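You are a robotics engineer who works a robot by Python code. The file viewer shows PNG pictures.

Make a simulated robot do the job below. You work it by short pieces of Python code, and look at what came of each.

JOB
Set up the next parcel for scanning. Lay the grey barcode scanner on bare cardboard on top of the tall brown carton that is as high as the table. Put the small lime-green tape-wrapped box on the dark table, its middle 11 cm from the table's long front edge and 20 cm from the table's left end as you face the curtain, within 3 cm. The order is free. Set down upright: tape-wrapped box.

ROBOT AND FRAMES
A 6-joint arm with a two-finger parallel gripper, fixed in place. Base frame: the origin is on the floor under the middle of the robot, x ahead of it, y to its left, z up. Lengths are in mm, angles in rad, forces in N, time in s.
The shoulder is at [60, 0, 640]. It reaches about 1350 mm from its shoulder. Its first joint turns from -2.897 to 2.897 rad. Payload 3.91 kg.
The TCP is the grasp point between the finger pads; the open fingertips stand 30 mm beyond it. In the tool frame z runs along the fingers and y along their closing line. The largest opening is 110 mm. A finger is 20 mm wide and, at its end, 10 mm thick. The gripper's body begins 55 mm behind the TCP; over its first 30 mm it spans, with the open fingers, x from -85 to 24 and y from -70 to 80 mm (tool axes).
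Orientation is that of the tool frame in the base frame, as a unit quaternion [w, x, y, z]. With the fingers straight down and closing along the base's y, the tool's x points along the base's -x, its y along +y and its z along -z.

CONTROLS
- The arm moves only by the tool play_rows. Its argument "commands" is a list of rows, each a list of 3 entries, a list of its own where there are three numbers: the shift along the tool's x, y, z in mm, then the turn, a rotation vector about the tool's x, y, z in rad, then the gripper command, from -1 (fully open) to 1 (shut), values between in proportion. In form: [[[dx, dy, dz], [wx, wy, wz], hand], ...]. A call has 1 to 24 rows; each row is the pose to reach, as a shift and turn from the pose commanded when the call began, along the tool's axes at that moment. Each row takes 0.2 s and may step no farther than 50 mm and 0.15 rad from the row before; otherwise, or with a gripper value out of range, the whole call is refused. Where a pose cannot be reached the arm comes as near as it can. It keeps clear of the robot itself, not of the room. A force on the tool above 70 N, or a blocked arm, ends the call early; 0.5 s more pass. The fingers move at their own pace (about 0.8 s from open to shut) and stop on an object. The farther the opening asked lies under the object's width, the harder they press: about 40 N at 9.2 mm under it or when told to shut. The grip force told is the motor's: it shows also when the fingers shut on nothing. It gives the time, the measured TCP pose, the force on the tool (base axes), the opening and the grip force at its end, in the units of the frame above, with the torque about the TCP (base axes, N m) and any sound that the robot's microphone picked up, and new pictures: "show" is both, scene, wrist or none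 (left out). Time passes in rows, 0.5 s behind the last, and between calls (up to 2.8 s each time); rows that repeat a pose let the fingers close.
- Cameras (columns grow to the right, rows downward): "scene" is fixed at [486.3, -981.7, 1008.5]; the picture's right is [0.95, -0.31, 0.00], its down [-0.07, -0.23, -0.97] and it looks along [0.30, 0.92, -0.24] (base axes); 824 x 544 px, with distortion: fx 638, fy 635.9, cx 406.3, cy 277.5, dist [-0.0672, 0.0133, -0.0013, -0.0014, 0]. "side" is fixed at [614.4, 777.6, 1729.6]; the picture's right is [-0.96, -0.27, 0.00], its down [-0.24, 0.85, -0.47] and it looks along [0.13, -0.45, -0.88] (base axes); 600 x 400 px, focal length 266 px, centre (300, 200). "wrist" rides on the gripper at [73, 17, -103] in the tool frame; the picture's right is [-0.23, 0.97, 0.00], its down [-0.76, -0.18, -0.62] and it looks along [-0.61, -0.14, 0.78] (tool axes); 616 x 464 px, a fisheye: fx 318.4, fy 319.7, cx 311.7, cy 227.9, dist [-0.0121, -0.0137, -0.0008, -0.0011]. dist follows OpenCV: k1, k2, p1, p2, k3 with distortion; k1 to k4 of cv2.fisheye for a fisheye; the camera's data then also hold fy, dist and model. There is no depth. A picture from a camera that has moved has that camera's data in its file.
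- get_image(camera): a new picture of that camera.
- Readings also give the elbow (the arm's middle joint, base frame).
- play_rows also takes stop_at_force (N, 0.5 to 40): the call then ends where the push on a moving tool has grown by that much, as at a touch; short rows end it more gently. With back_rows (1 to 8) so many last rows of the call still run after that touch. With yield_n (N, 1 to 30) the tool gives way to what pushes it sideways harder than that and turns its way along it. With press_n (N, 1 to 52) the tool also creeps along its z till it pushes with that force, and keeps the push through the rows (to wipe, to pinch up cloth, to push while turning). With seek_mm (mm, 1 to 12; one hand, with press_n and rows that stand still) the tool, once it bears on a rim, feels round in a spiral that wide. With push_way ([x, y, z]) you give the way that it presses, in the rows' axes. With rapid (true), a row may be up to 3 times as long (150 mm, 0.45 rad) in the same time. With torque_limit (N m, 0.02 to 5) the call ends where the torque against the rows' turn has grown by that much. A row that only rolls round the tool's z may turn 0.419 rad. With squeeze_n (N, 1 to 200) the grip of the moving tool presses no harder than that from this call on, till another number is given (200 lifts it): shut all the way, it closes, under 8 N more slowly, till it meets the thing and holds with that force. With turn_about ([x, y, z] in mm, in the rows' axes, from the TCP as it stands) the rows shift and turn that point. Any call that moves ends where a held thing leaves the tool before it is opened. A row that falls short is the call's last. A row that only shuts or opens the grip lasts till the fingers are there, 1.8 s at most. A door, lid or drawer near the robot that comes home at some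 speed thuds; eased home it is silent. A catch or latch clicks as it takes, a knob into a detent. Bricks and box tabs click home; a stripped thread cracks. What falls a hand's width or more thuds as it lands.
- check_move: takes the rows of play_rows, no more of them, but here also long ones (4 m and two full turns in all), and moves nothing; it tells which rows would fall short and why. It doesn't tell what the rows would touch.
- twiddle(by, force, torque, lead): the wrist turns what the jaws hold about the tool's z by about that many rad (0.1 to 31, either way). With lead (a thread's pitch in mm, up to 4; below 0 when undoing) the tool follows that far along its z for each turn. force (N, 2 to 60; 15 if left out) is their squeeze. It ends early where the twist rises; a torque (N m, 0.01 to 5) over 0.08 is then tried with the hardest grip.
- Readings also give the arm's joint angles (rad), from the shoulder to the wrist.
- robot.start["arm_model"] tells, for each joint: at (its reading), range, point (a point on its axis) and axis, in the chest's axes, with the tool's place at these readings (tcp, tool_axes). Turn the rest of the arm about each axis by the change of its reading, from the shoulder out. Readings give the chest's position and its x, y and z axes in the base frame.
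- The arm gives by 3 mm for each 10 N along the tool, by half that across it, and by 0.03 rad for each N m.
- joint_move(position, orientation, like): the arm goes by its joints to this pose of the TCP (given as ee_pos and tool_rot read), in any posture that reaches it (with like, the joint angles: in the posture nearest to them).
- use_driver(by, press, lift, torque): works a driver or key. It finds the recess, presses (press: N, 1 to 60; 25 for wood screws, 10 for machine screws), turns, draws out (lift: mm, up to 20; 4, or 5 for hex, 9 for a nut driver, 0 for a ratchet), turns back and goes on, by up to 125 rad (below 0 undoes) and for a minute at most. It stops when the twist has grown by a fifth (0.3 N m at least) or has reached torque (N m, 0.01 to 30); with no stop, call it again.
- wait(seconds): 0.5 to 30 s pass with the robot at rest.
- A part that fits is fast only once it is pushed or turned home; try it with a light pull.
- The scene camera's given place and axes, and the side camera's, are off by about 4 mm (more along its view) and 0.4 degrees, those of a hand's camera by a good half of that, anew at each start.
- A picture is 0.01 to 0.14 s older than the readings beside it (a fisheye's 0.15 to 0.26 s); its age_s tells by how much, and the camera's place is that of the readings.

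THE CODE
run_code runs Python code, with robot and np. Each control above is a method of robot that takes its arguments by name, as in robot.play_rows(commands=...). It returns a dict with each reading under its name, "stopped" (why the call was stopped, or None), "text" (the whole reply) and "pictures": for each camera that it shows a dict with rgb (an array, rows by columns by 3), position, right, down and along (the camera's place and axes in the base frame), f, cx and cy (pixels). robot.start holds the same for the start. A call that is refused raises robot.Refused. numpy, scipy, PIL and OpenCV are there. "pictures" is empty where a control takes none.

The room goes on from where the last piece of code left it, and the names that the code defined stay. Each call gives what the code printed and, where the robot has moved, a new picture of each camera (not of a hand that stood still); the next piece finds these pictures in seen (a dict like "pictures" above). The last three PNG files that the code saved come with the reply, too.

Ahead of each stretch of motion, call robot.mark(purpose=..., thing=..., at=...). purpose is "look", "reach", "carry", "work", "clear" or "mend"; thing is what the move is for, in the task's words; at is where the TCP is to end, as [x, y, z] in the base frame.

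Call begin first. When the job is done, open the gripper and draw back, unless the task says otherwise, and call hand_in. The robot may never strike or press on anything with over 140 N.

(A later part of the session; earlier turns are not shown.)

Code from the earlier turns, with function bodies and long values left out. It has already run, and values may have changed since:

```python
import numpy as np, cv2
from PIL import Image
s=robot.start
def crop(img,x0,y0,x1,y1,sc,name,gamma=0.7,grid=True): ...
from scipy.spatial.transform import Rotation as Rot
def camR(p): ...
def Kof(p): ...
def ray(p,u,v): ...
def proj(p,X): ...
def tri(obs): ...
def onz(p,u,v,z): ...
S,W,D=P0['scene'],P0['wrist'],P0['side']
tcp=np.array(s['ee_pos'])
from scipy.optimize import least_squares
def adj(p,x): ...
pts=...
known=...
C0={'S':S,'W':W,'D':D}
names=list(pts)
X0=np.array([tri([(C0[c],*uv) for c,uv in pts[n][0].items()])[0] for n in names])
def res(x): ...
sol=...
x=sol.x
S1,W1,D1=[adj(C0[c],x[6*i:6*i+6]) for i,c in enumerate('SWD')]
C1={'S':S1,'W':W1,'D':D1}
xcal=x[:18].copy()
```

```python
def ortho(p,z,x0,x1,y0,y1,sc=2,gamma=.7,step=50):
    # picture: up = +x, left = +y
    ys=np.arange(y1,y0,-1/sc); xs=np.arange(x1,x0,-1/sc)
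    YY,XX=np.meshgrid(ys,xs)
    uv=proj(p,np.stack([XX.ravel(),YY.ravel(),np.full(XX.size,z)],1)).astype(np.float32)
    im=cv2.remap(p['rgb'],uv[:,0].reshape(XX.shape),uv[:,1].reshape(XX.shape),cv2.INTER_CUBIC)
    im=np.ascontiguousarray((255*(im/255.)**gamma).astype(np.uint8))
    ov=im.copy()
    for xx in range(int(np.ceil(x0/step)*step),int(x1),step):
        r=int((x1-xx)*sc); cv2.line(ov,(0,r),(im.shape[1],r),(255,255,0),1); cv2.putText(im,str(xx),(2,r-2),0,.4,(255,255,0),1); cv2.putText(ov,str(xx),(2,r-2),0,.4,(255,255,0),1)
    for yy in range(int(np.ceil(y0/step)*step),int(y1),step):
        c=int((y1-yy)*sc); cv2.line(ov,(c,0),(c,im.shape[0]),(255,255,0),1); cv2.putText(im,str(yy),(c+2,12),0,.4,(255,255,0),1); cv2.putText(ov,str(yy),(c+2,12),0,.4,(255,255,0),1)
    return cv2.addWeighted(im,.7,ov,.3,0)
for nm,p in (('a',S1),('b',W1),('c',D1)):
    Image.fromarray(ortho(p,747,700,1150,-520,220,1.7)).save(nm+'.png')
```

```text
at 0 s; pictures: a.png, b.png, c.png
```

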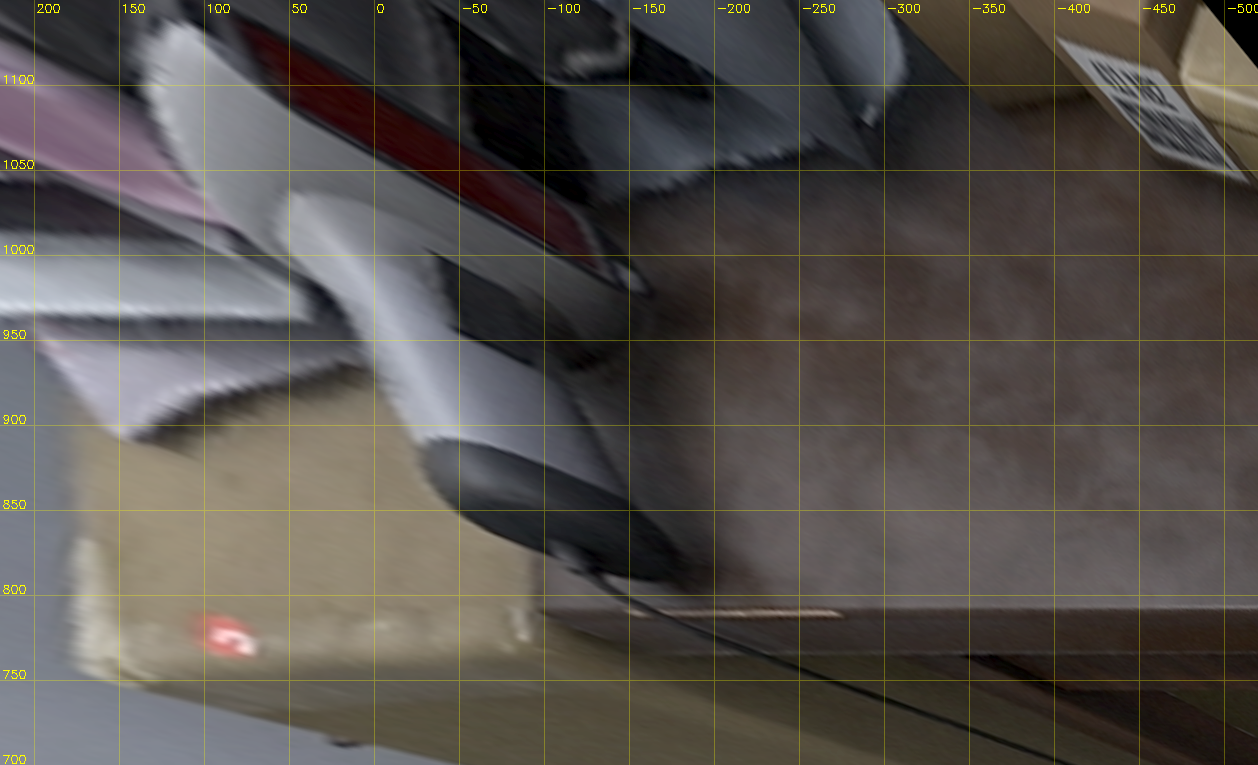

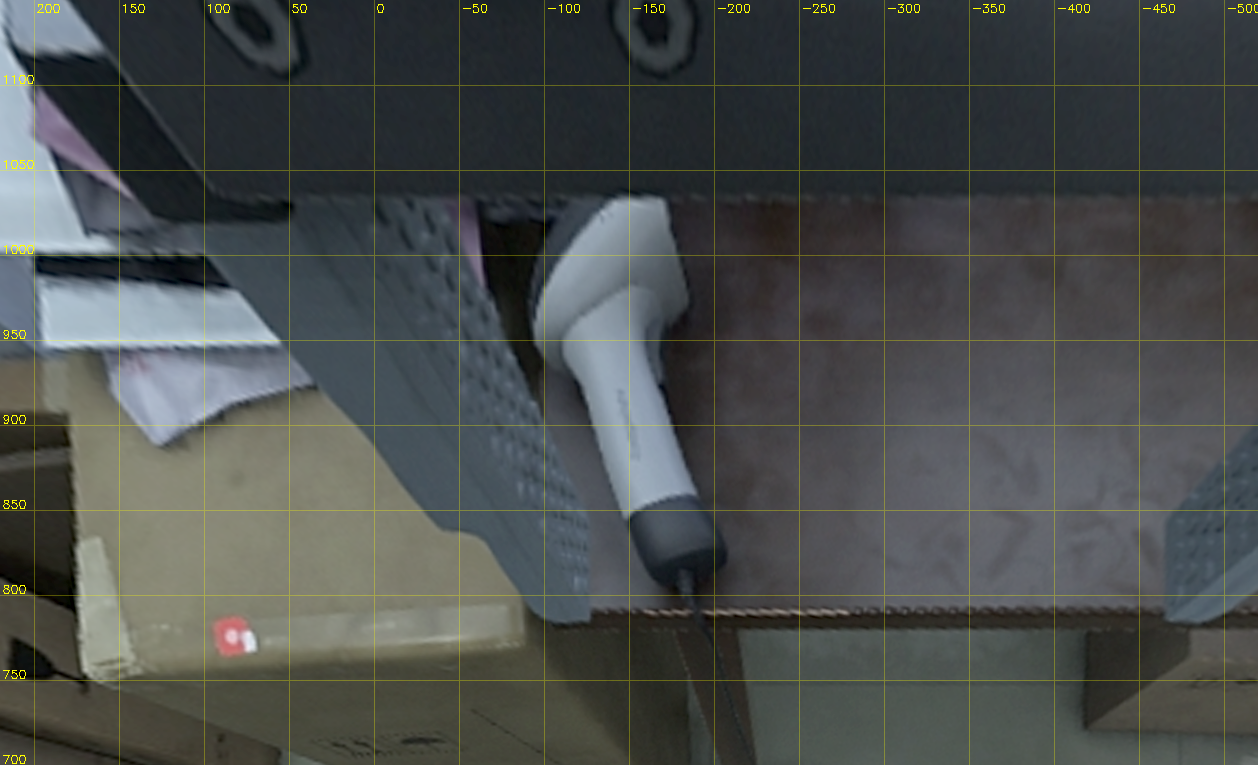

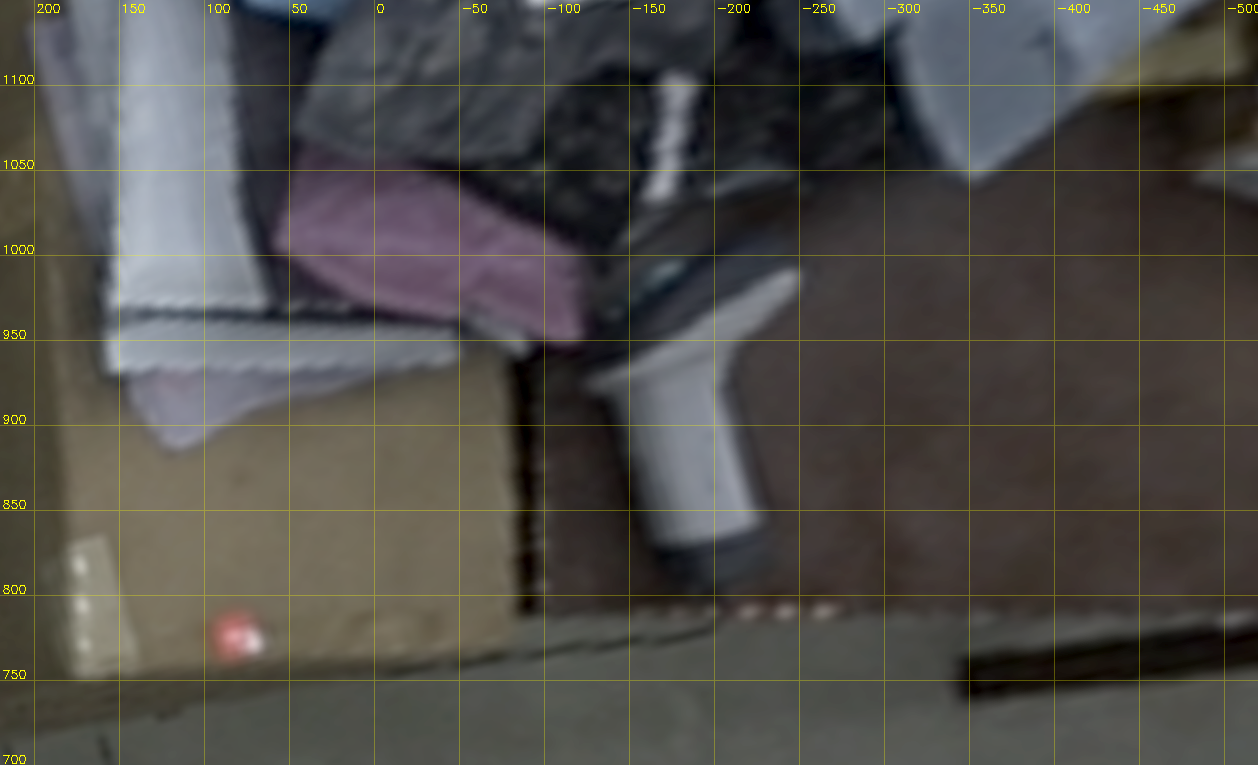

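```python
print('cap junction',tri([(S1,470,294.5),(W1,400.3,182.5),(D1,310.5,115.5)]))
print('trigger low end',tri([(S1,505.5,283.5),(W1,401.5,220.5)]))
print('win top-left',tri([(S1,545,266),(W1,395,247)]))
crop(S['rgb'],430,245,580,325,8,'a.png',.6)
crop(W['rgb'],360,140,470,280,8,'b.png',.6)
# box
for nm,a,b in [('top near',(325.5,300),(259.8,318)),('top left',(288,298),(279,341.5)),('top right',(334.5,294.5),(246.7,328)),('top far',(297,292.5),(265,354))]:
    print(nm,tri([(S1,*a),(D1,*b)]))
for z in (430,435,440):
    print(z,onz(S1,326.5,327.5,z),onz(S1,289,323.5,z),onz(S1,335.5,320.5,z))
Image.fromarray(np.hstack([ortho(D1,500,650,950,650,950,2),ortho(S1,435,650,950,650,950,2)])).save('c.png')
```

```text
cap junction (array([ 832.8, -173.3,  771.7]), [array([-2.2, -0.3]), array([-1.3, -1.3]), array([-0.9, -0.3])])
trigger low end (array([ 890.9, -176.1,  783.6]), [array([ 0.2, -0.1]), array([ 0. , -0.2])])
win top-left (array([ 935.3, -193.3,  803.2]), [array([-5.6,  4.6]), array([-0.6,  7. ])])
top near (array([795.2, 744. , 523.7]), [array([ 0.2, -0. ]), array([0.1, 0. ])])
top left (array([694.7, 804.1, 522.2]), [array([-0.7,  0.1]), array([-0.5, -0.2])])
top right (array([832.6, 794.1, 524.2]), [array([ 0.6, -0.1]), array([0.4, 0.2])])
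top far (array([731.7, 860.8, 521.6]), [array([ 0.2, -0. ]), array([0.1, 0. ])])
430 [801.3 779.6 430. ] [702.  852.4 430. ] [840.3 838.8 430. ]
435 [798.6 764.3 435. ] [700.1 836.6 435. ] [837.2 823.1 435. ]
440 [795.8 749.1 440. ] [698.2 820.7 440. ] [834.1 807.3 440. ]
at 0 s; pictures: a.png, b.png, c.png
```

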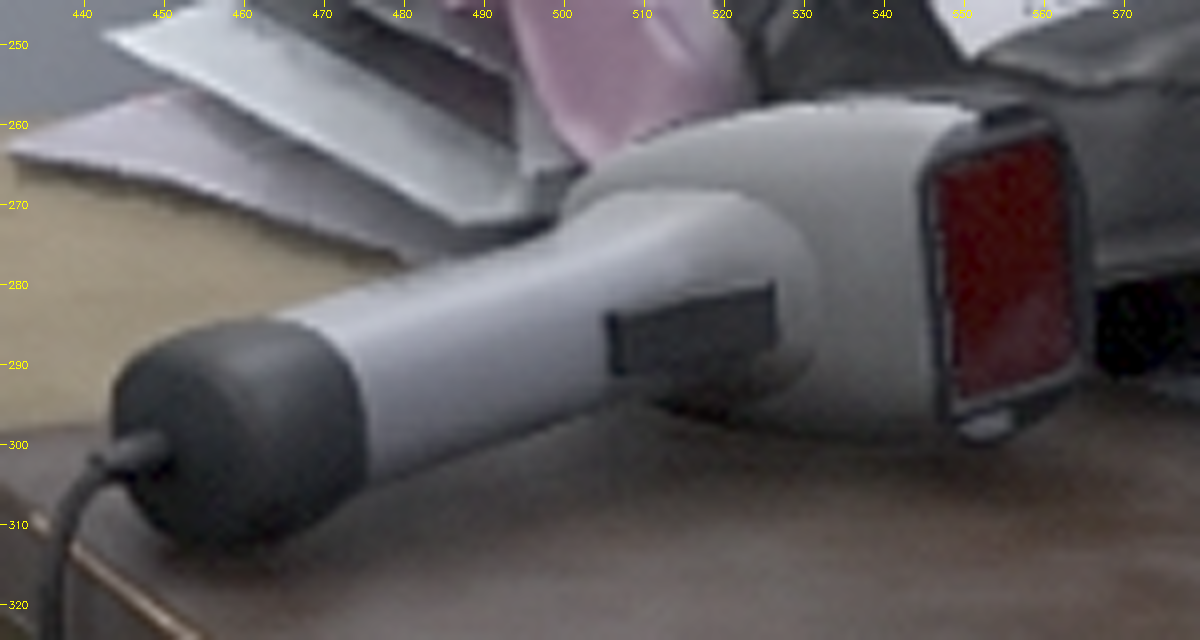

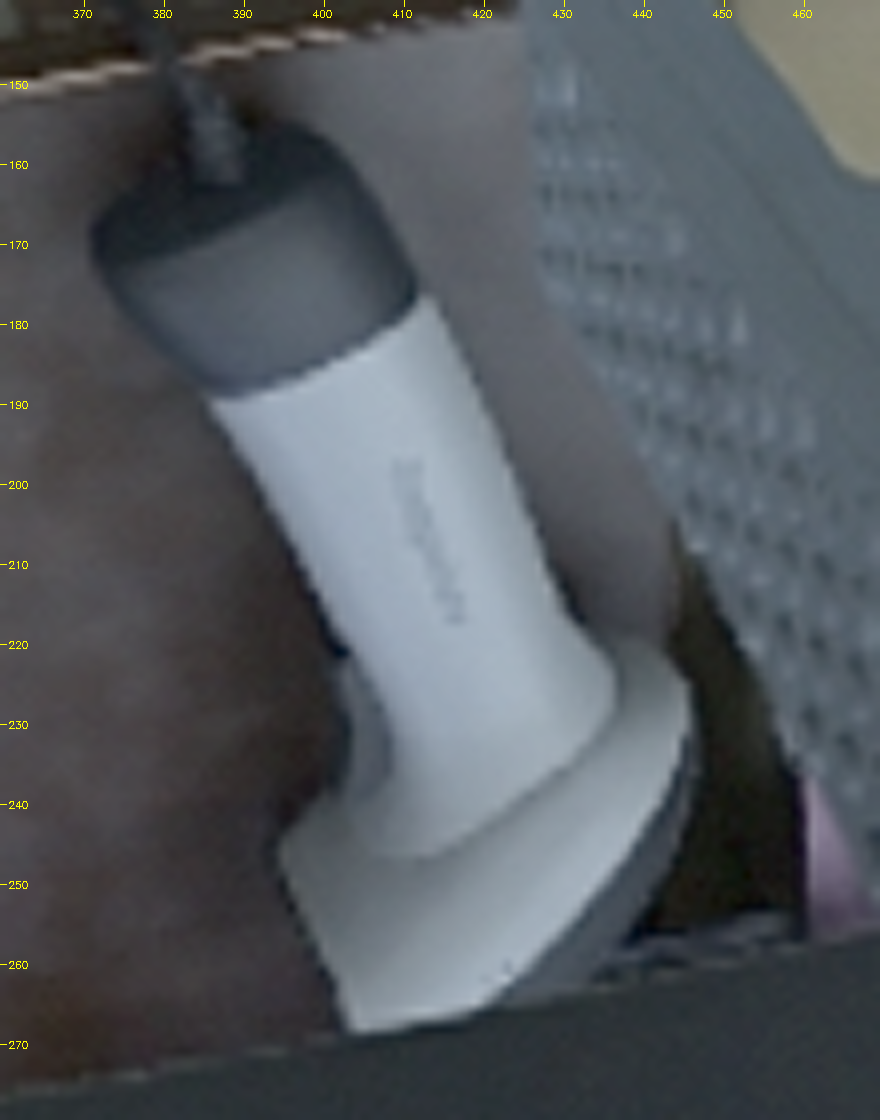

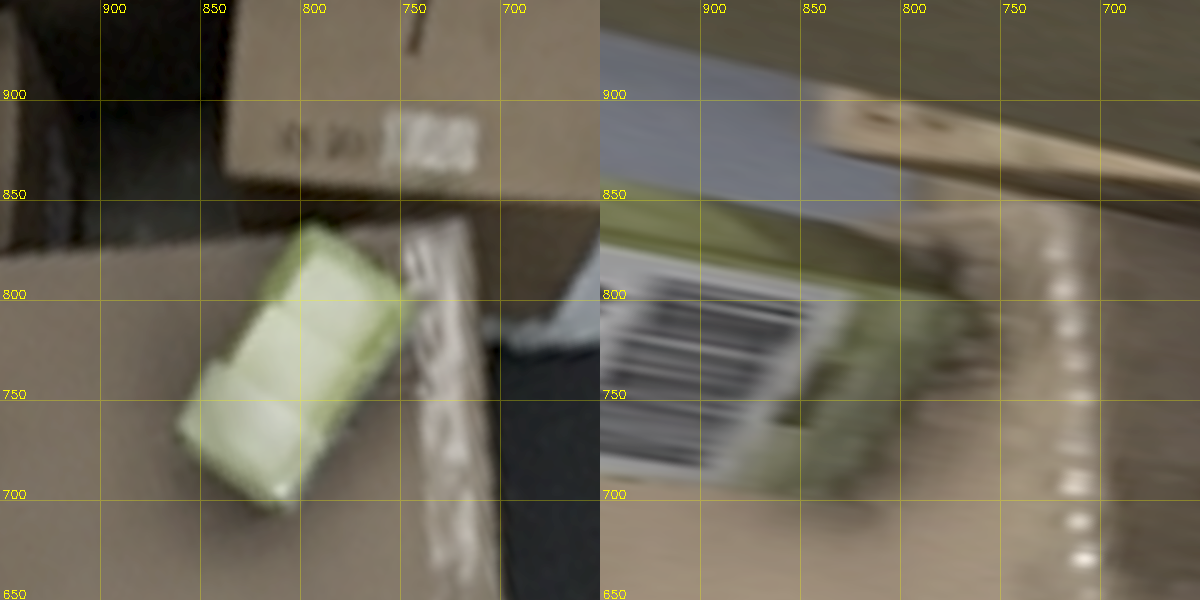

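```python
from scipy.interpolate import PchipInterpolator
from scipy.spatial.transform import Slerp
R0=Rot.from_quat([0,1,0,0])
def Ryaw(deg): return Rot.from_euler('z',deg,degrees=True)*R0
def q2R(q): return Rot.from_quat([q[1],q[2],q[3],q[0]])
cmd={'p':np.array(s['ee_pos'],float),'R':q2R(s['tool_rot']),'g':-1.,'yaw':0.}
def gw(w): return float(np.clip(1-2*w/110,-1,1))
def mkrows(poses):
    rows=[]
    for p,R,g in poses:
        rows.append([list(map(float,cmd['R'].inv().apply(np.array(p)-cmd['p']))),list(map(float,(cmd['R'].inv()*R).as_rotvec())),float(g)])
    return rows
def path(wps,n=None,vmax=42,wmax=.125,ease=(True,True)):
    # wps: (x,y,z,yaw,grip) after the present pose; smooth curve with eased speed
    W_=np.array([[*cmd['p'],cmd['yaw'],cmd['g']]]+[list(w) for w in wps],float)
    d=np.maximum(np.linalg.norm(np.diff(W_[:,:3],axis=0),axis=1),np.abs(np.radians(np.diff(W_[:,3])))*vmax/wmax)+1e-6
    t=np.r_[0,np.cumsum(d)]; f=PchipInterpolator(t,W_,axis=0)
    tt=np.linspace(0,t[-1],600); F=f(tt)
    ds=np.maximum(np.linalg.norm(np.diff(F[:,:3],axis=0),axis=1),np.abs(np.radians(np.diff(F[:,3])))*vmax/wmax)+1e-9
    L=np.r_[0,np.cumsum(ds)]
    def prof(n):
        k=np.arange(n)+.5; v=np.ones(n); r=min(3,n/2)
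        if ease[0]: v=np.minimum(v,k/r)
        if ease[1]: v=np.minimum(v,(n-k)/r)
        return v/v.sum()
    if n is None:
        n=2
        while prof(n).max()*L[-1]>vmax: n+=1
    u=np.cumsum(prof(n))*L[-1]
    return f(np.interp(u,L,tt))
def toposes(F): return [(r[:3],Ryaw(r[3]),float(np.clip(r[4],-1,1))) for r in F]
def show(r):
    print({k:r[k] for k in ('stopped','time_s','ee_pos','tool_rot','contact_force','ft_torque','grip_width','gripper_force','joint angles') if k in r})
    extra=[l for l in r['text'].split('\n') if not l.startswith(('time_s','ee_pos','tool_rot','contact_force','ft_torque','grip_width','gripper_force','joint angles','elbow','chest'))]
    if extra: print(extra)
def play(F,**kw):
    global last
    F=np.array(F,float); poses=toposes(F)
    r=robot.play_rows(commands=mkrows(poses),**kw); last=r
    if r['stopped'] is None:
        cmd.update(p=np.array(poses[-1][0]),R=poses[-1][1],g=poses[-1][2],yaw=F[-1][3])
    else:
        cmd.update(p=np.array(r['ee_pos'],float),g=poses[-1][2])
    show(r); return r
def check(F):
    r=robot.check_move(commands=mkrows(toposes(F))); print(r['text'])
F=path([(835,-174,930,17,gw(84)),(869,-162,865,19,gw(80))])
print(F.round(1)); check(F)
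robot.mark(purpose='reach',thing='grey barcode scanner',at=[869,-162,784])
r=play(F)
```

```text
[[ 6.7840e+02 -2.5110e+02  1.0320e+03  7.0000e-01 -1.0000e+00]
 [ 6.9600e+02 -2.4170e+02  1.0272e+03  2.8000e+00 -9.0000e-01]
 [ 7.2460e+02 -2.2650e+02  1.0163e+03  6.1000e+00 -8.0000e-01]
 [ 7.5750e+02 -2.0950e+02  9.9870e+02  9.8000e+00 -7.0000e-01]
 [ 7.8840e+02 -1.9440e+02  9.7640e+02  1.3000e+01 -6.0000e-01]
 [ 8.1700e+02 -1.8140e+02  9.5000e+02  1.5600e+01 -6.0000e-01]
 [ 8.4260e+02 -1.7110e+02  9.1970e+02  1.7500e+01 -5.0000e-01]
 [ 8.5860e+02 -1.6520e+02  8.9010e+02  1.8500e+01 -5.0000e-01]
 [ 8.6650e+02 -1.6270e+02  8.7130e+02  1.8900e+01 -5.0000e-01]
 [ 8.6900e+02 -1.6200e+02  8.6500e+02  1.9000e+01 -5.0000e-01]]
every row is in reach
{'stopped': None, 'time_s': 3.5, 'ee_pos': [866.2, -162.7, 868.1], 'tool_rot': [-0.002, -0.167, 0.986, -0.001], 'contact_force': [-0.2, 0.0, 0.1], 'ft_torque': [0.01, 0.0, -0.04], 'grip_width': 80.3, 'gripper_force': 0.1, 'joint angles': [0.197, 0.407, 0.0, 1.414, -0.002, 1.318, -0.532]}
["joints allow a turn about the tool's z of: [3.491, -2.443]"]
at 4 s; pictures: scene, wrist, side
```

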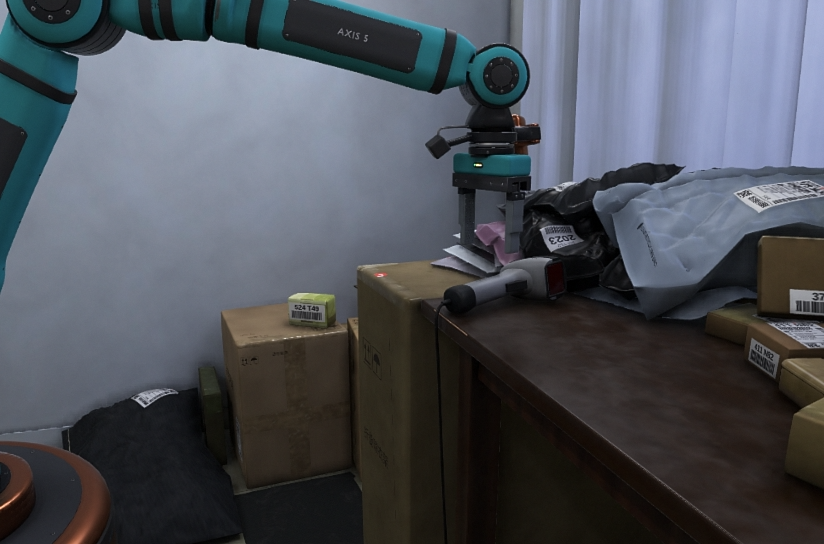

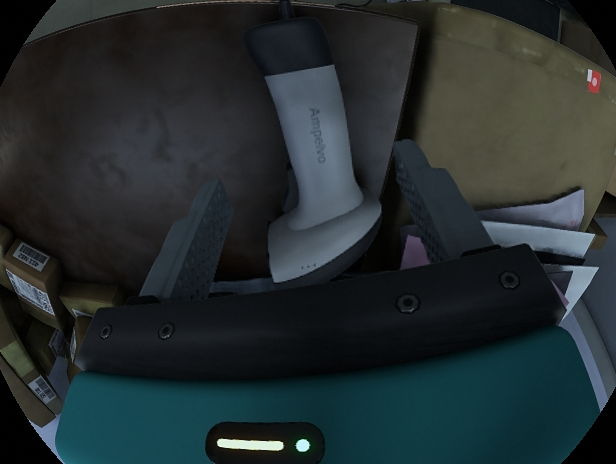

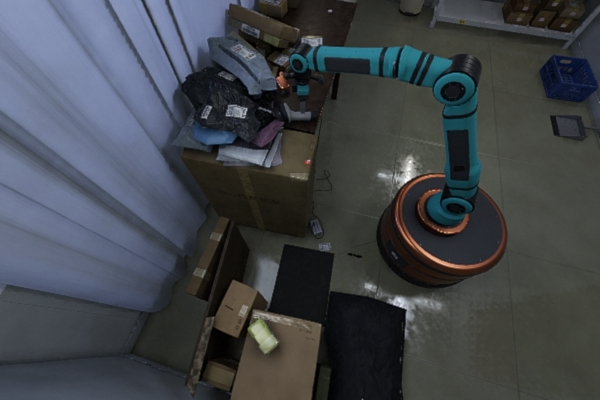

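```python
def fix(p,c):
    i='SWD'.index(c); return adj(p,xcal[6*i:6*i+6])
g=robot.get_image(camera='wrist'); print(g['text']); print(g.keys())
Wb=fix(g['pictures']['wrist'],'W'); Wb_raw=g['pictures']['wrist']
print(Wb_raw['position'],seen['wrist']['position'])
crop(Wb['rgb'],220,0,440,300,4,'a.png',.55)
Image.fromarray(np.hstack([ortho(Wb,778,770,1020,-260,-60,3,.55,25),ortho(W1,778,770,1020,-260,-60,3,.55,25)])).save('b.png')
Image.fromarray(ortho(Wb,747,720,1020,-260,200,2.6,.55,25)).save('c.png')
```

```text
taken
dict_keys(['stopped', 'text', 'taken', 'pictures'])
[ 791.8 -169.7  969.1] [ 791.8 -169.7  969.1]
at 4 s; pictures: a.png, b.png, c.png
```

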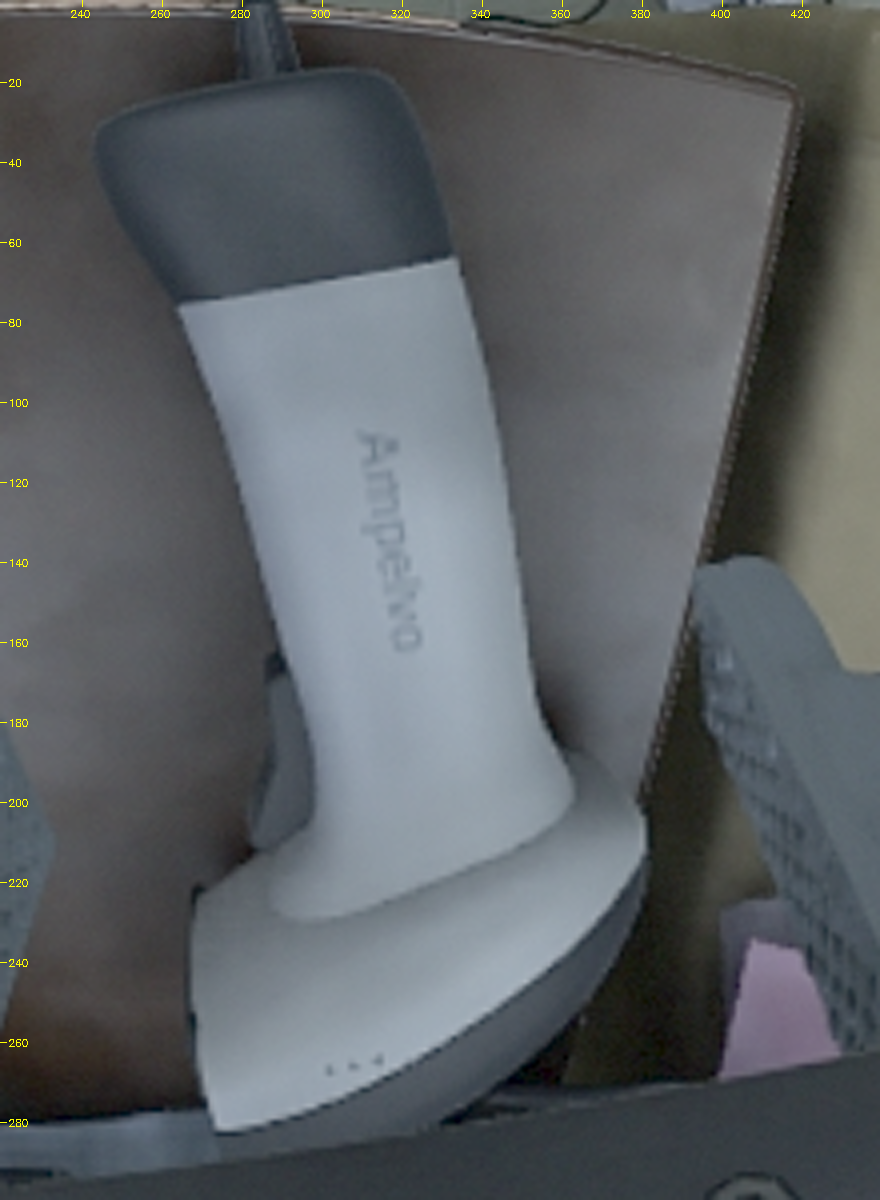

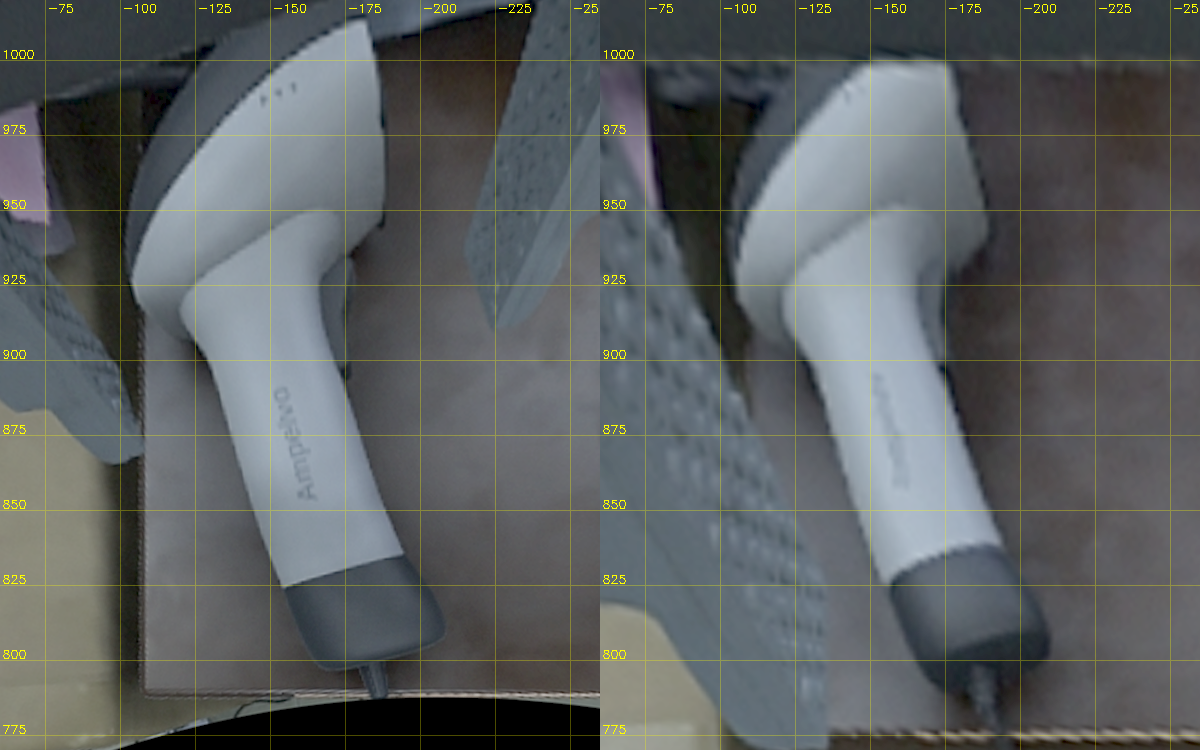

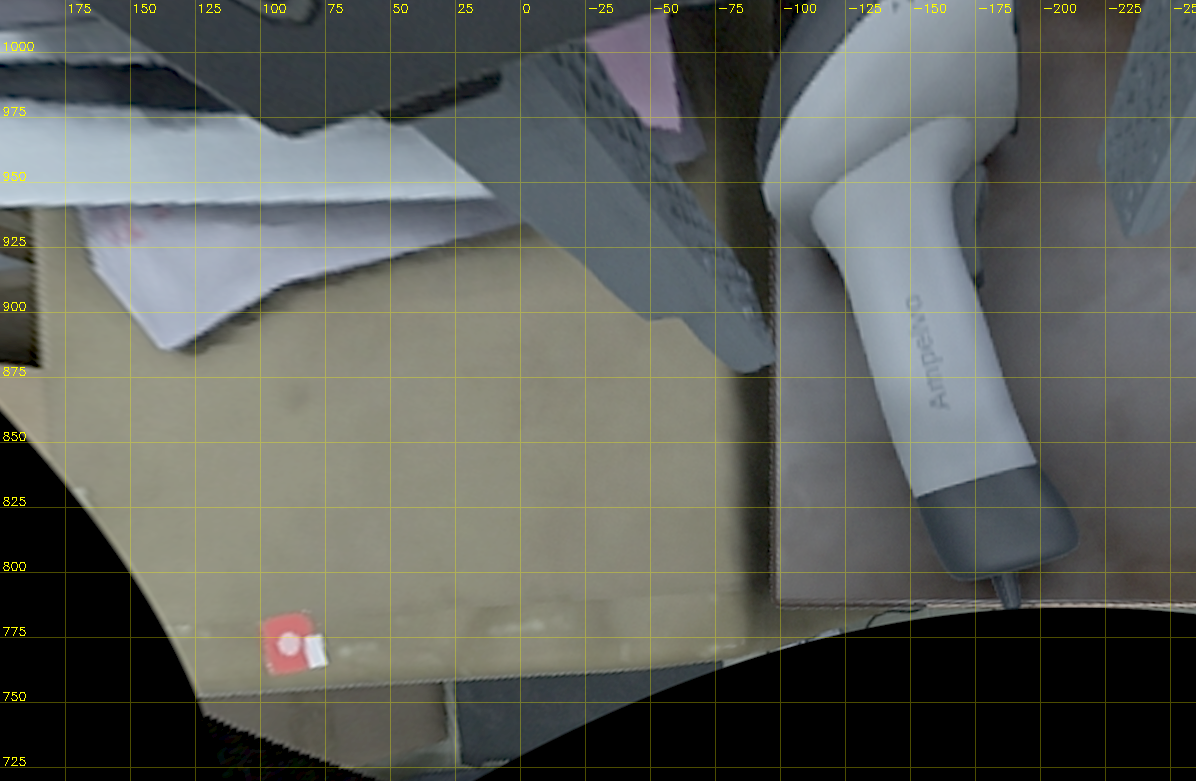

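```python
Sb=fix(seen['scene'],'S'); Db=fix(seen['side'],'D')
crop(Sb['rgb'],410,100,570,320,5,'a.png',.6)
crop(Wb['rgb'],480,30,616,290,4.5,'b.png',.55)
tcpb=np.array(last['ee_pos']);Rb=q2R(last['tool_rot'])
for sy in (-1,1):
  for yy in (40,50):
    for sx in (-10,10):
        X=tcpb+Rb.apply([sx,sy*yy,30])
        print(X.round(1),proj(Sb,X).round(1),proj(Wb,X).round(1))
```

```text
[ 888.7 -197.3  838.1] [[512.4 249.3]] [[238.6 204.8]]
[ 869.8 -203.8  838.2] [[502.2 250.9]] [[224.4 171.5]]
[ 892.  -206.7  838.1] [[517.6 250.3]] [[221.3 208.6]]
[ 873.1 -213.3  838.2] [[507.5 252. ]] [[206.3 176.3]]
[ 862.4 -121.7  838. ] [[473.2 241.2]] [[396.2 173.9]]
[ 843.5 -128.3  838.1] [[463.3 242.7]] [[392.  136.1]]
[ 859.1 -112.3  838. ] [[468.7 240.3]] [[415.9 170.5]]
[ 840.2 -118.9  838.1] [[458.7 241.7]] [[413.1 132.7]]
at 4 s; pictures: a.png, b.png
```

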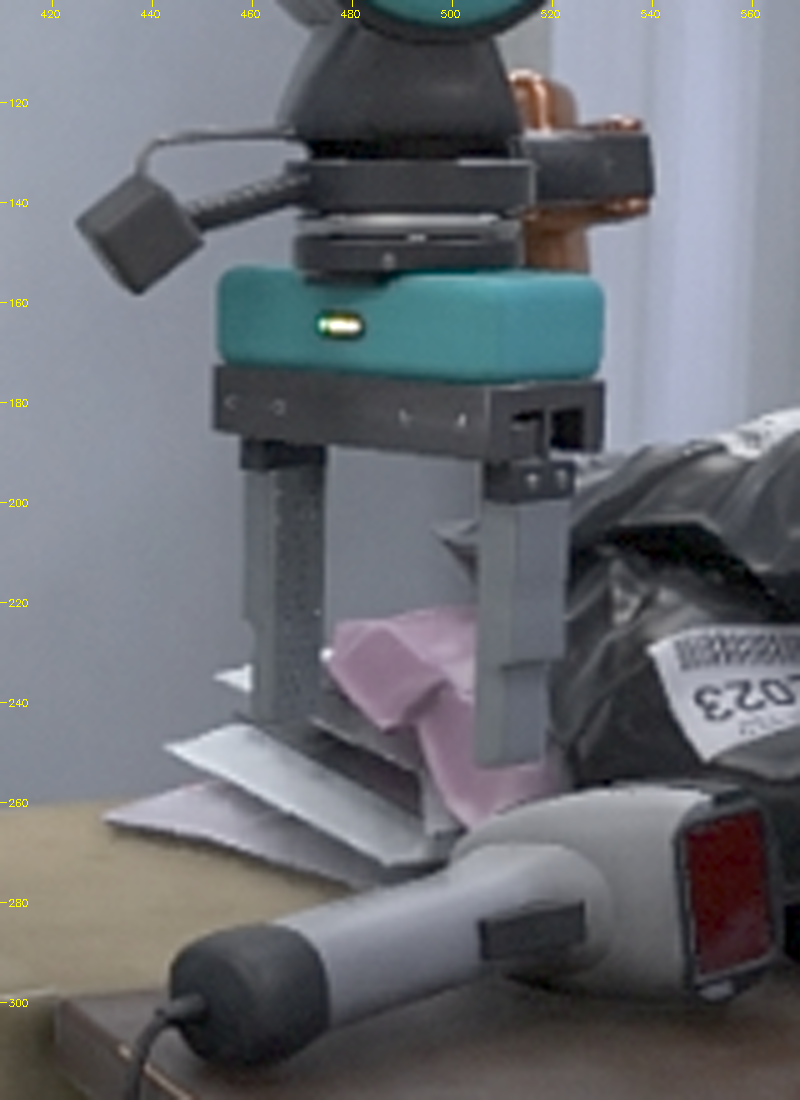

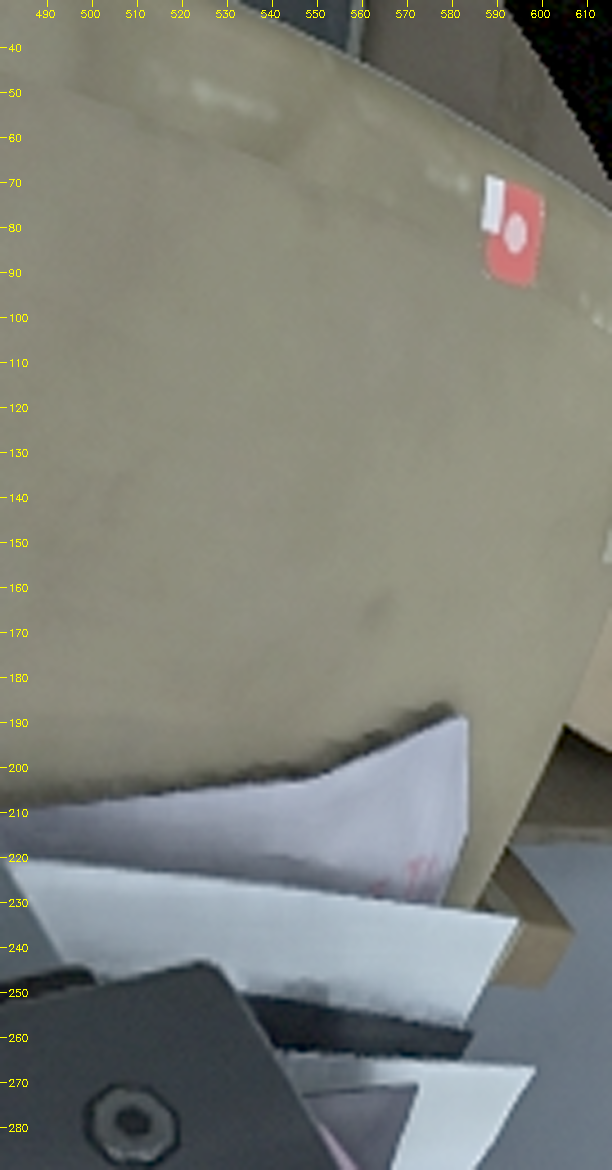

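```python
pts['red'][0]['B']=(594,81.3); pts['red'][0]['W']=(545.7,117)
pts['lilac'][0]['B']=(583,188.5); pts['white2'][0]['B']=(594.5,233.5); pts['white3'][0]['B']=(598.5,266.5)
pts['tcorner'][0]['B']=(419.5,21.5)
pts['trig']=({'S':(505.5,283.5),'W':(401.5,220.8),'B':(286.5,163.5)},None)
pts['dots']=({'W':(420.7,261.3),'B':(308,266)},None)
pts['A']=({'W':(410.3,197),'B':(314,107.5)},None)
pts['o']=({'W':(416,217.3),'B':(321,162.5)},None)
pts['win1']=({'S':(553,259.5),'B':(273.5,281.5)},None)
tb=np.array([868.,-162.3,866.3]);Rb=Ryaw(19)
known2=known+[('S',tb+Rb.apply([10,-40,30]),(504.5,252)),('S',tb+Rb.apply([-10,-50,30]),(519,252)),('S',tb+Rb.apply([10,50,30]),(460,243.5))]
C0={'S':S,'W':W,'D':D,'B':Wb_raw}
names=[n for n in pts if n!='win1']
X0=np.array([tri([(C0[c],*uv) for c,uv in pts[n][0].items()])[0] for n in names])
def cams(x):
    C={c:adj(C0[c],x[6*i:6*i+6]) for i,c in enumerate('SWD')}
    C['B']=adj(C0['B'],x[6:12]+x[18:24]); return C
def res(x):
    C=cams(x); r=[]
    for i,(sp,sr) in enumerate([(4,.4),(2.3,.25),(4,.4),(1.2,.2)]):
        r+=list(x[6*i:6*i+3]/np.array([sp,sp,sp*1.3]))+list(x[6*i+3:6*i+6]/np.radians(sr))
    X=x[24:].reshape(-1,3)
    for j,n in enumerate(names):
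        for c,uv in pts[n][0].items(): r+=list((proj(C[c],X[j])[0]-uv)/(1.0 if c!='D' else .7))
        if pts[n][1] is not None: r.append((X[j,2]-pts[n][1])/3)
    for c,Xk,uv in known2: r+=list((proj(C[c],Xk)[0]-uv)/1.3)
    return np.array(r)
sol=least_squares(res,np.r_[np.zeros(24),X0.ravel()],loss='soft_l1',x_scale=np.r_[[1,1,1,.002,.002,.002]*4,np.ones(X0.size)])
x=sol.x
for i in range(4): print(x[6*i:6*i+3].round(1),np.degrees(x[6*i+3:6*i+6]).round(2))
C1=cams(x); S1,W1,D1,Wb=[C1[c] for c in 'SWDB']
for j,n in enumerate(names): 
    Xj=x[24+3*j:27+3*j]; print(n,Xj.round(1),[(proj(C1[c],Xj)[0]-uv).round(1) for c,uv in pts[n][0].items()])
xcal=x[:18].copy(); xcal[6:12]+=x[18:24]/2
Image.fromarray(ortho(Wb,777,770,1020,-260,-60,4,.55,10*2.5)).save('b.png')
# head outline
for nm,uv,z in [('win low',(268,222),785),('win high top',(273.5,281.5),812),('head back',(381,207),785),('butt L',(243,35),770),('butt R',(318,19),770),('h1',(264,76),773),('h2',(334,64),773),('h3',(290.5,163),779),('h4',(352.5,163),779)]:
    print(nm,onz(Wb,*uv,z))
print(tri([(S1,553,259.5),(Wb,273.5,281.5)]), tri([(S1,565,270),(D1,278.5,103)]),tri([(S1,551,260),(D1,284,102.5)]))
```

```text
[-4.1  0.8 -0.7] [ 0.26 -0.34  0.05]
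[0.8 2.3 3.5] [-0.18 -0.15 -0.08]
[ 1.  -0.7 -1.1] [-0.2   0.01 -0.1 ]
[-0.1 -0.6  1.7] [ 0.04 -0.13 -0.  ]
red [774.3  81.7 749.1] [array([0.2, 0.2]), array([0.4, 0.3]), array([0.1, 0. ]), array([-0. , -0.2])]
cfar [751.1 167.1 746.7] [array([-0.3,  0.5]), array([0.4, 0.2]), array([-0.1, -0.4])]
cnear [771.1 -87.6 746.3] [array([-0.6,  0.6]), array([0.2, 0.6]), array([ 0.1, -0.5])]
tcorner [788.2 -99.  748.2] [array([-0.1,  0.4]), array([ 0.3, -0.7]), array([0.1, 0.1])]
cord [ 798.3 -186.1  770.2] [array([-0.2, -0. ]), array([-0.1,  0.1]), array([-0.1,  0.1])]
lilac [881.6 119.2 755.3] [array([-0.1, -0.4]), array([ 0.1, -0.1]), array([0.1, 0.2]), array([-0.3, -0. ])]
white2 [924.8 167.5 770.2] [array([-0.2, -0.2]), array([ 0.1, -0.4]), array([-0.3,  0.2])]
white3 [951.4 179.8 795.7] [array([ 0.3, -0.3]), array([ 0.2, -0.2]), array([-0.1, -0.1])]
cbot [755.3 169.5   1.2] [array([-1. , -0.1]), array([-0.4,  0.9])]
cross [ 719.1 -349.8    4.3] [array([-0.2, -0. ]), array([-0.1,  0.2])]
strip [698.2  74.   18.3] [array([0. , 0.1]), array([0.1, 0. ])]
mat [841.  683.    4.7] [array([-0.2, -0.2]), array([ 0.1, -0.2])]
lc1 [541.9 687.9 431.5] [array([-0.4,  0. ]), array([-0.3, -0.1])]
lc2 [849.6 714.7 439.2] [array([ 0.8, -0.1]), array([0.6, 0.2])]
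trig [ 890.1 -176.2  784.4] [array([ 0.1, -0.1]), array([ 0. , -0.1]), array([ 0., -0.])]
dots [ 947.2 -156.2  816.4] [array([-0.1,  0.7]), array([ 0.1, -0.3])]
A [ 850.3 -162.7  787.4] [array([-0.4,  0.2]), array([ 0.2, -0.1])]
o [ 885.4 -154.8  787.9] [array([ 0.4, -0.3]), array([-0.2,  0.1])]
Traceback (most recent call last):
  File "code11", line 35, in <module>
    Image.fromarray(ortho(Wb,777,770,1020,-260,-60,4,.55,10*2.5)).save('b.png')
                    ~~~~~^^^^^^^^^^^^^^^^^^^^^^^^^^^^^^^^^^^^^^^
  File "code6", line 10, in ortho
    for xx in range(int(np.ceil(x0/step)*step),int(x1),step):
              ~~~~~^^^^^^^^^^^^^^^^^^^^^^^^^^^^^^^^^^^^^^^^^
TypeError: 'float' object cannot be interpreted as an integer
at 4 s; pictures: none, as the robot has not moved
```

```python
for nm,uv,z in [('win low',(268,222),785),('win high top',(273.5,281.5),815),('head back',(381,207),785),('butt L',(243,35),770),('butt R',(318,19),770),('h1',(264,76),772),('h2',(334,64),772),('h3',(290.5,163),778),('h4',(352.5,163),778)]:
    print(nm,onz(Wb,*uv,z))
print(tri([(S1,553,259.5),(Wb,273.5,281.5)]), tri([(S1,565,270),(D1,278.5,103)]),tri([(S1,551,260),(D1,284,102.5)]))
outl=np.array([[797,-166],[809,-209],[836,-195],[890,-176],[925,-179],[938,-188],[985,-183],[993,-172],[985,-145],[955,-115],[922,-101],[903,-122],[880,-133],[825,-154]],float)
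G=np.array([869,-160.5]); 
def placed(Gn,yaw):
    a=np.radians(yaw-19);Rm=np.array([[np.cos(a),-np.sin(a)],[np.sin(a),np.cos(a)]]); return (outl-G)@Rm.T+Gn
def drawpoly(im,P,x1,y1,sc,col):
    cv2.polylines(im,[np.stack([(y1-P[:,1])*sc,(x1-P[:,0])*sc],1).astype(np.int32)],True,col,1)
im=ortho(Wb,749,720,1020,-260,200,2.6,.55,25)
drawpoly(im,placed([834,12],94),1020,200,2.6,(255,0,0))
drawpoly(im,outl,1020,200,2.6,(0,255,0))
Image.fromarray(im).save('a.png')
im=ortho(D1,749,720,1020,-260,200,2.6,.55,25)
drawpoly(im,placed([834,12],94),1020,200,2.6,(255,0,0))
drawpoly(im,outl,1020,200,2.6,(0,255,0))
Image.fromarray(im).save('b.png')
Image.fromarray(ortho(Wb,777,770,1020,-260,-60,4,.55,25)).save('c.png')
```

```text
win low [ 937.9 -186.7  785. ]
win high top [ 967.4 -179.1  815. ]
head back [ 916.  -108.4  785. ]
butt L [ 811.5 -209.2  770. ]
butt R [ 798.8 -166.   770. ]
h1 [ 837.  -194.6  772. ]
h2 [ 825.6 -153.5  772. ]
h3 [ 892.8 -173.8  778. ]
h4 [ 888.2 -133.2  778. ]
(array([ 965.2, -178.8,  815.9]), [array([ 0.4, -0.4]), array([ 0.3, -1.1])]) (array([ 989. , -179.7,  800.2]), [array([ 2.2, -1.5]), array([0.5, 0.7])]) (array([ 962. , -178.3,  814.8]), [array([ 0.3, -0.1]), array([0.1, 0.1])])
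at 4 s; pictures: a.png, b.png, c.png
```

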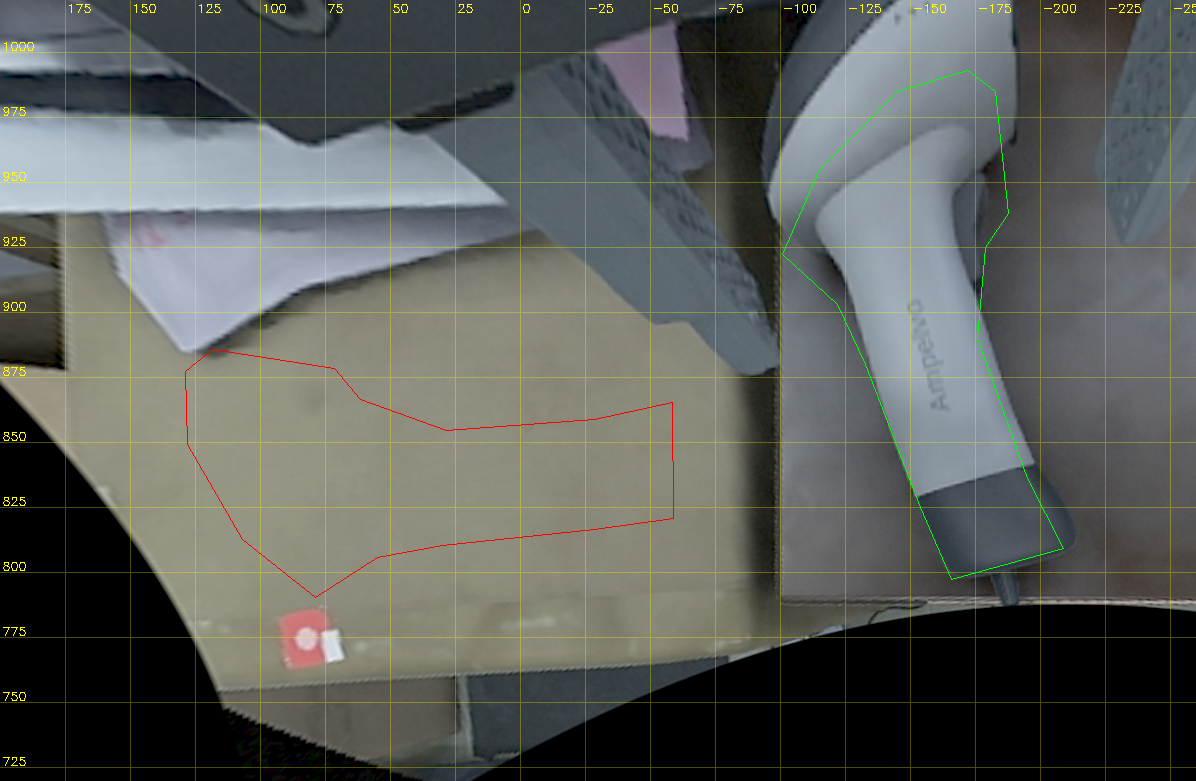

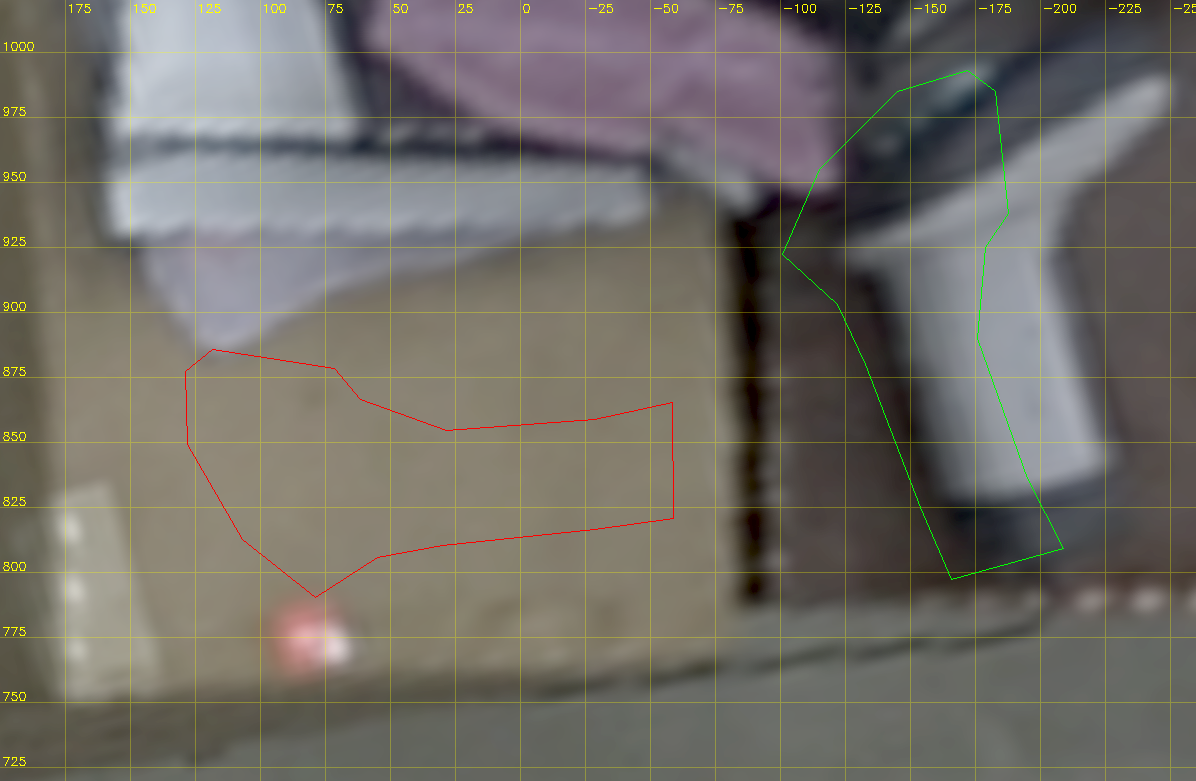

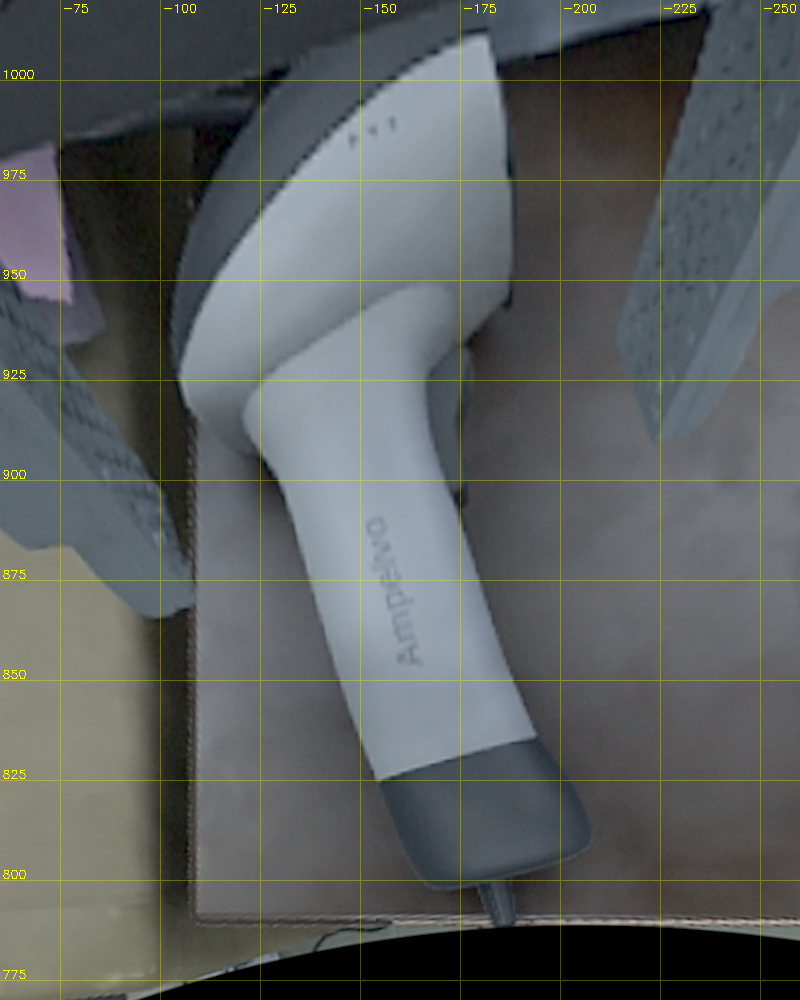

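```python
robot.mark(purpose='reach',thing='grey barcode scanner',at=[866,-161.3,784])
F=path([(866,-161.3,784,18.5,gw(68))],vmax=25)
print(F.round(1))
r=play(F)
if r['stopped'] is None and abs(r['contact_force'][2])<4:
    r=play([[866,-161.3,784,18.5,1.0]])
```

```text
[[ 8.688e+02 -1.620e+02  8.605e+02  1.900e+01 -4.000e-01]
 [ 8.683e+02 -1.618e+02  8.470e+02  1.890e+01 -4.000e-01]
 [ 8.675e+02 -1.616e+02  8.245e+02  1.880e+01 -3.000e-01]
 [ 8.667e+02 -1.615e+02  8.020e+02  1.860e+01 -3.000e-01]
 [ 8.662e+02 -1.613e+02  7.885e+02  1.850e+01 -2.000e-01]
 [ 8.660e+02 -1.613e+02  7.840e+02  1.850e+01 -2.000e-01]]
{'stopped': None, 'time_s': 5.3, 'ee_pos': [863.3, -158.8, 786.3], 'tool_rot': [0.0, -0.161, 0.987, 0.0], 'contact_force': [0.2, -0.7, 0.1], 'ft_torque': [-0.01, -0.01, -0.01], 'grip_width': 68.1, 'gripper_force': 0.1, 'joint angles': [0.197, 0.431, 0.0, 1.527, -0.002, 1.178, -0.52]}
["joints allow a turn about the tool's z of: [3.491, -2.443]"]
{'stopped': None, 'time_s': 6.4, 'ee_pos': [863.8, -162.3, 786.7], 'tool_rot': [-0.001, -0.161, 0.987, 0.001], 'contact_force': [-0.6, 1.0, 1.5], 'ft_torque': [-0.07, 0.01, -0.01], 'grip_width': 40.2, 'gripper_force': 39.9, 'joint angles': [0.199, 0.433, 0.0, 1.524, 0.0, 1.182, -0.524]}
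['mean force: [0.08, 0.15, 1.07]', "joints allow a turn about the tool's z of: [3.491, -2.443]"]
at 6 s; pictures: scene, wrist, side
```

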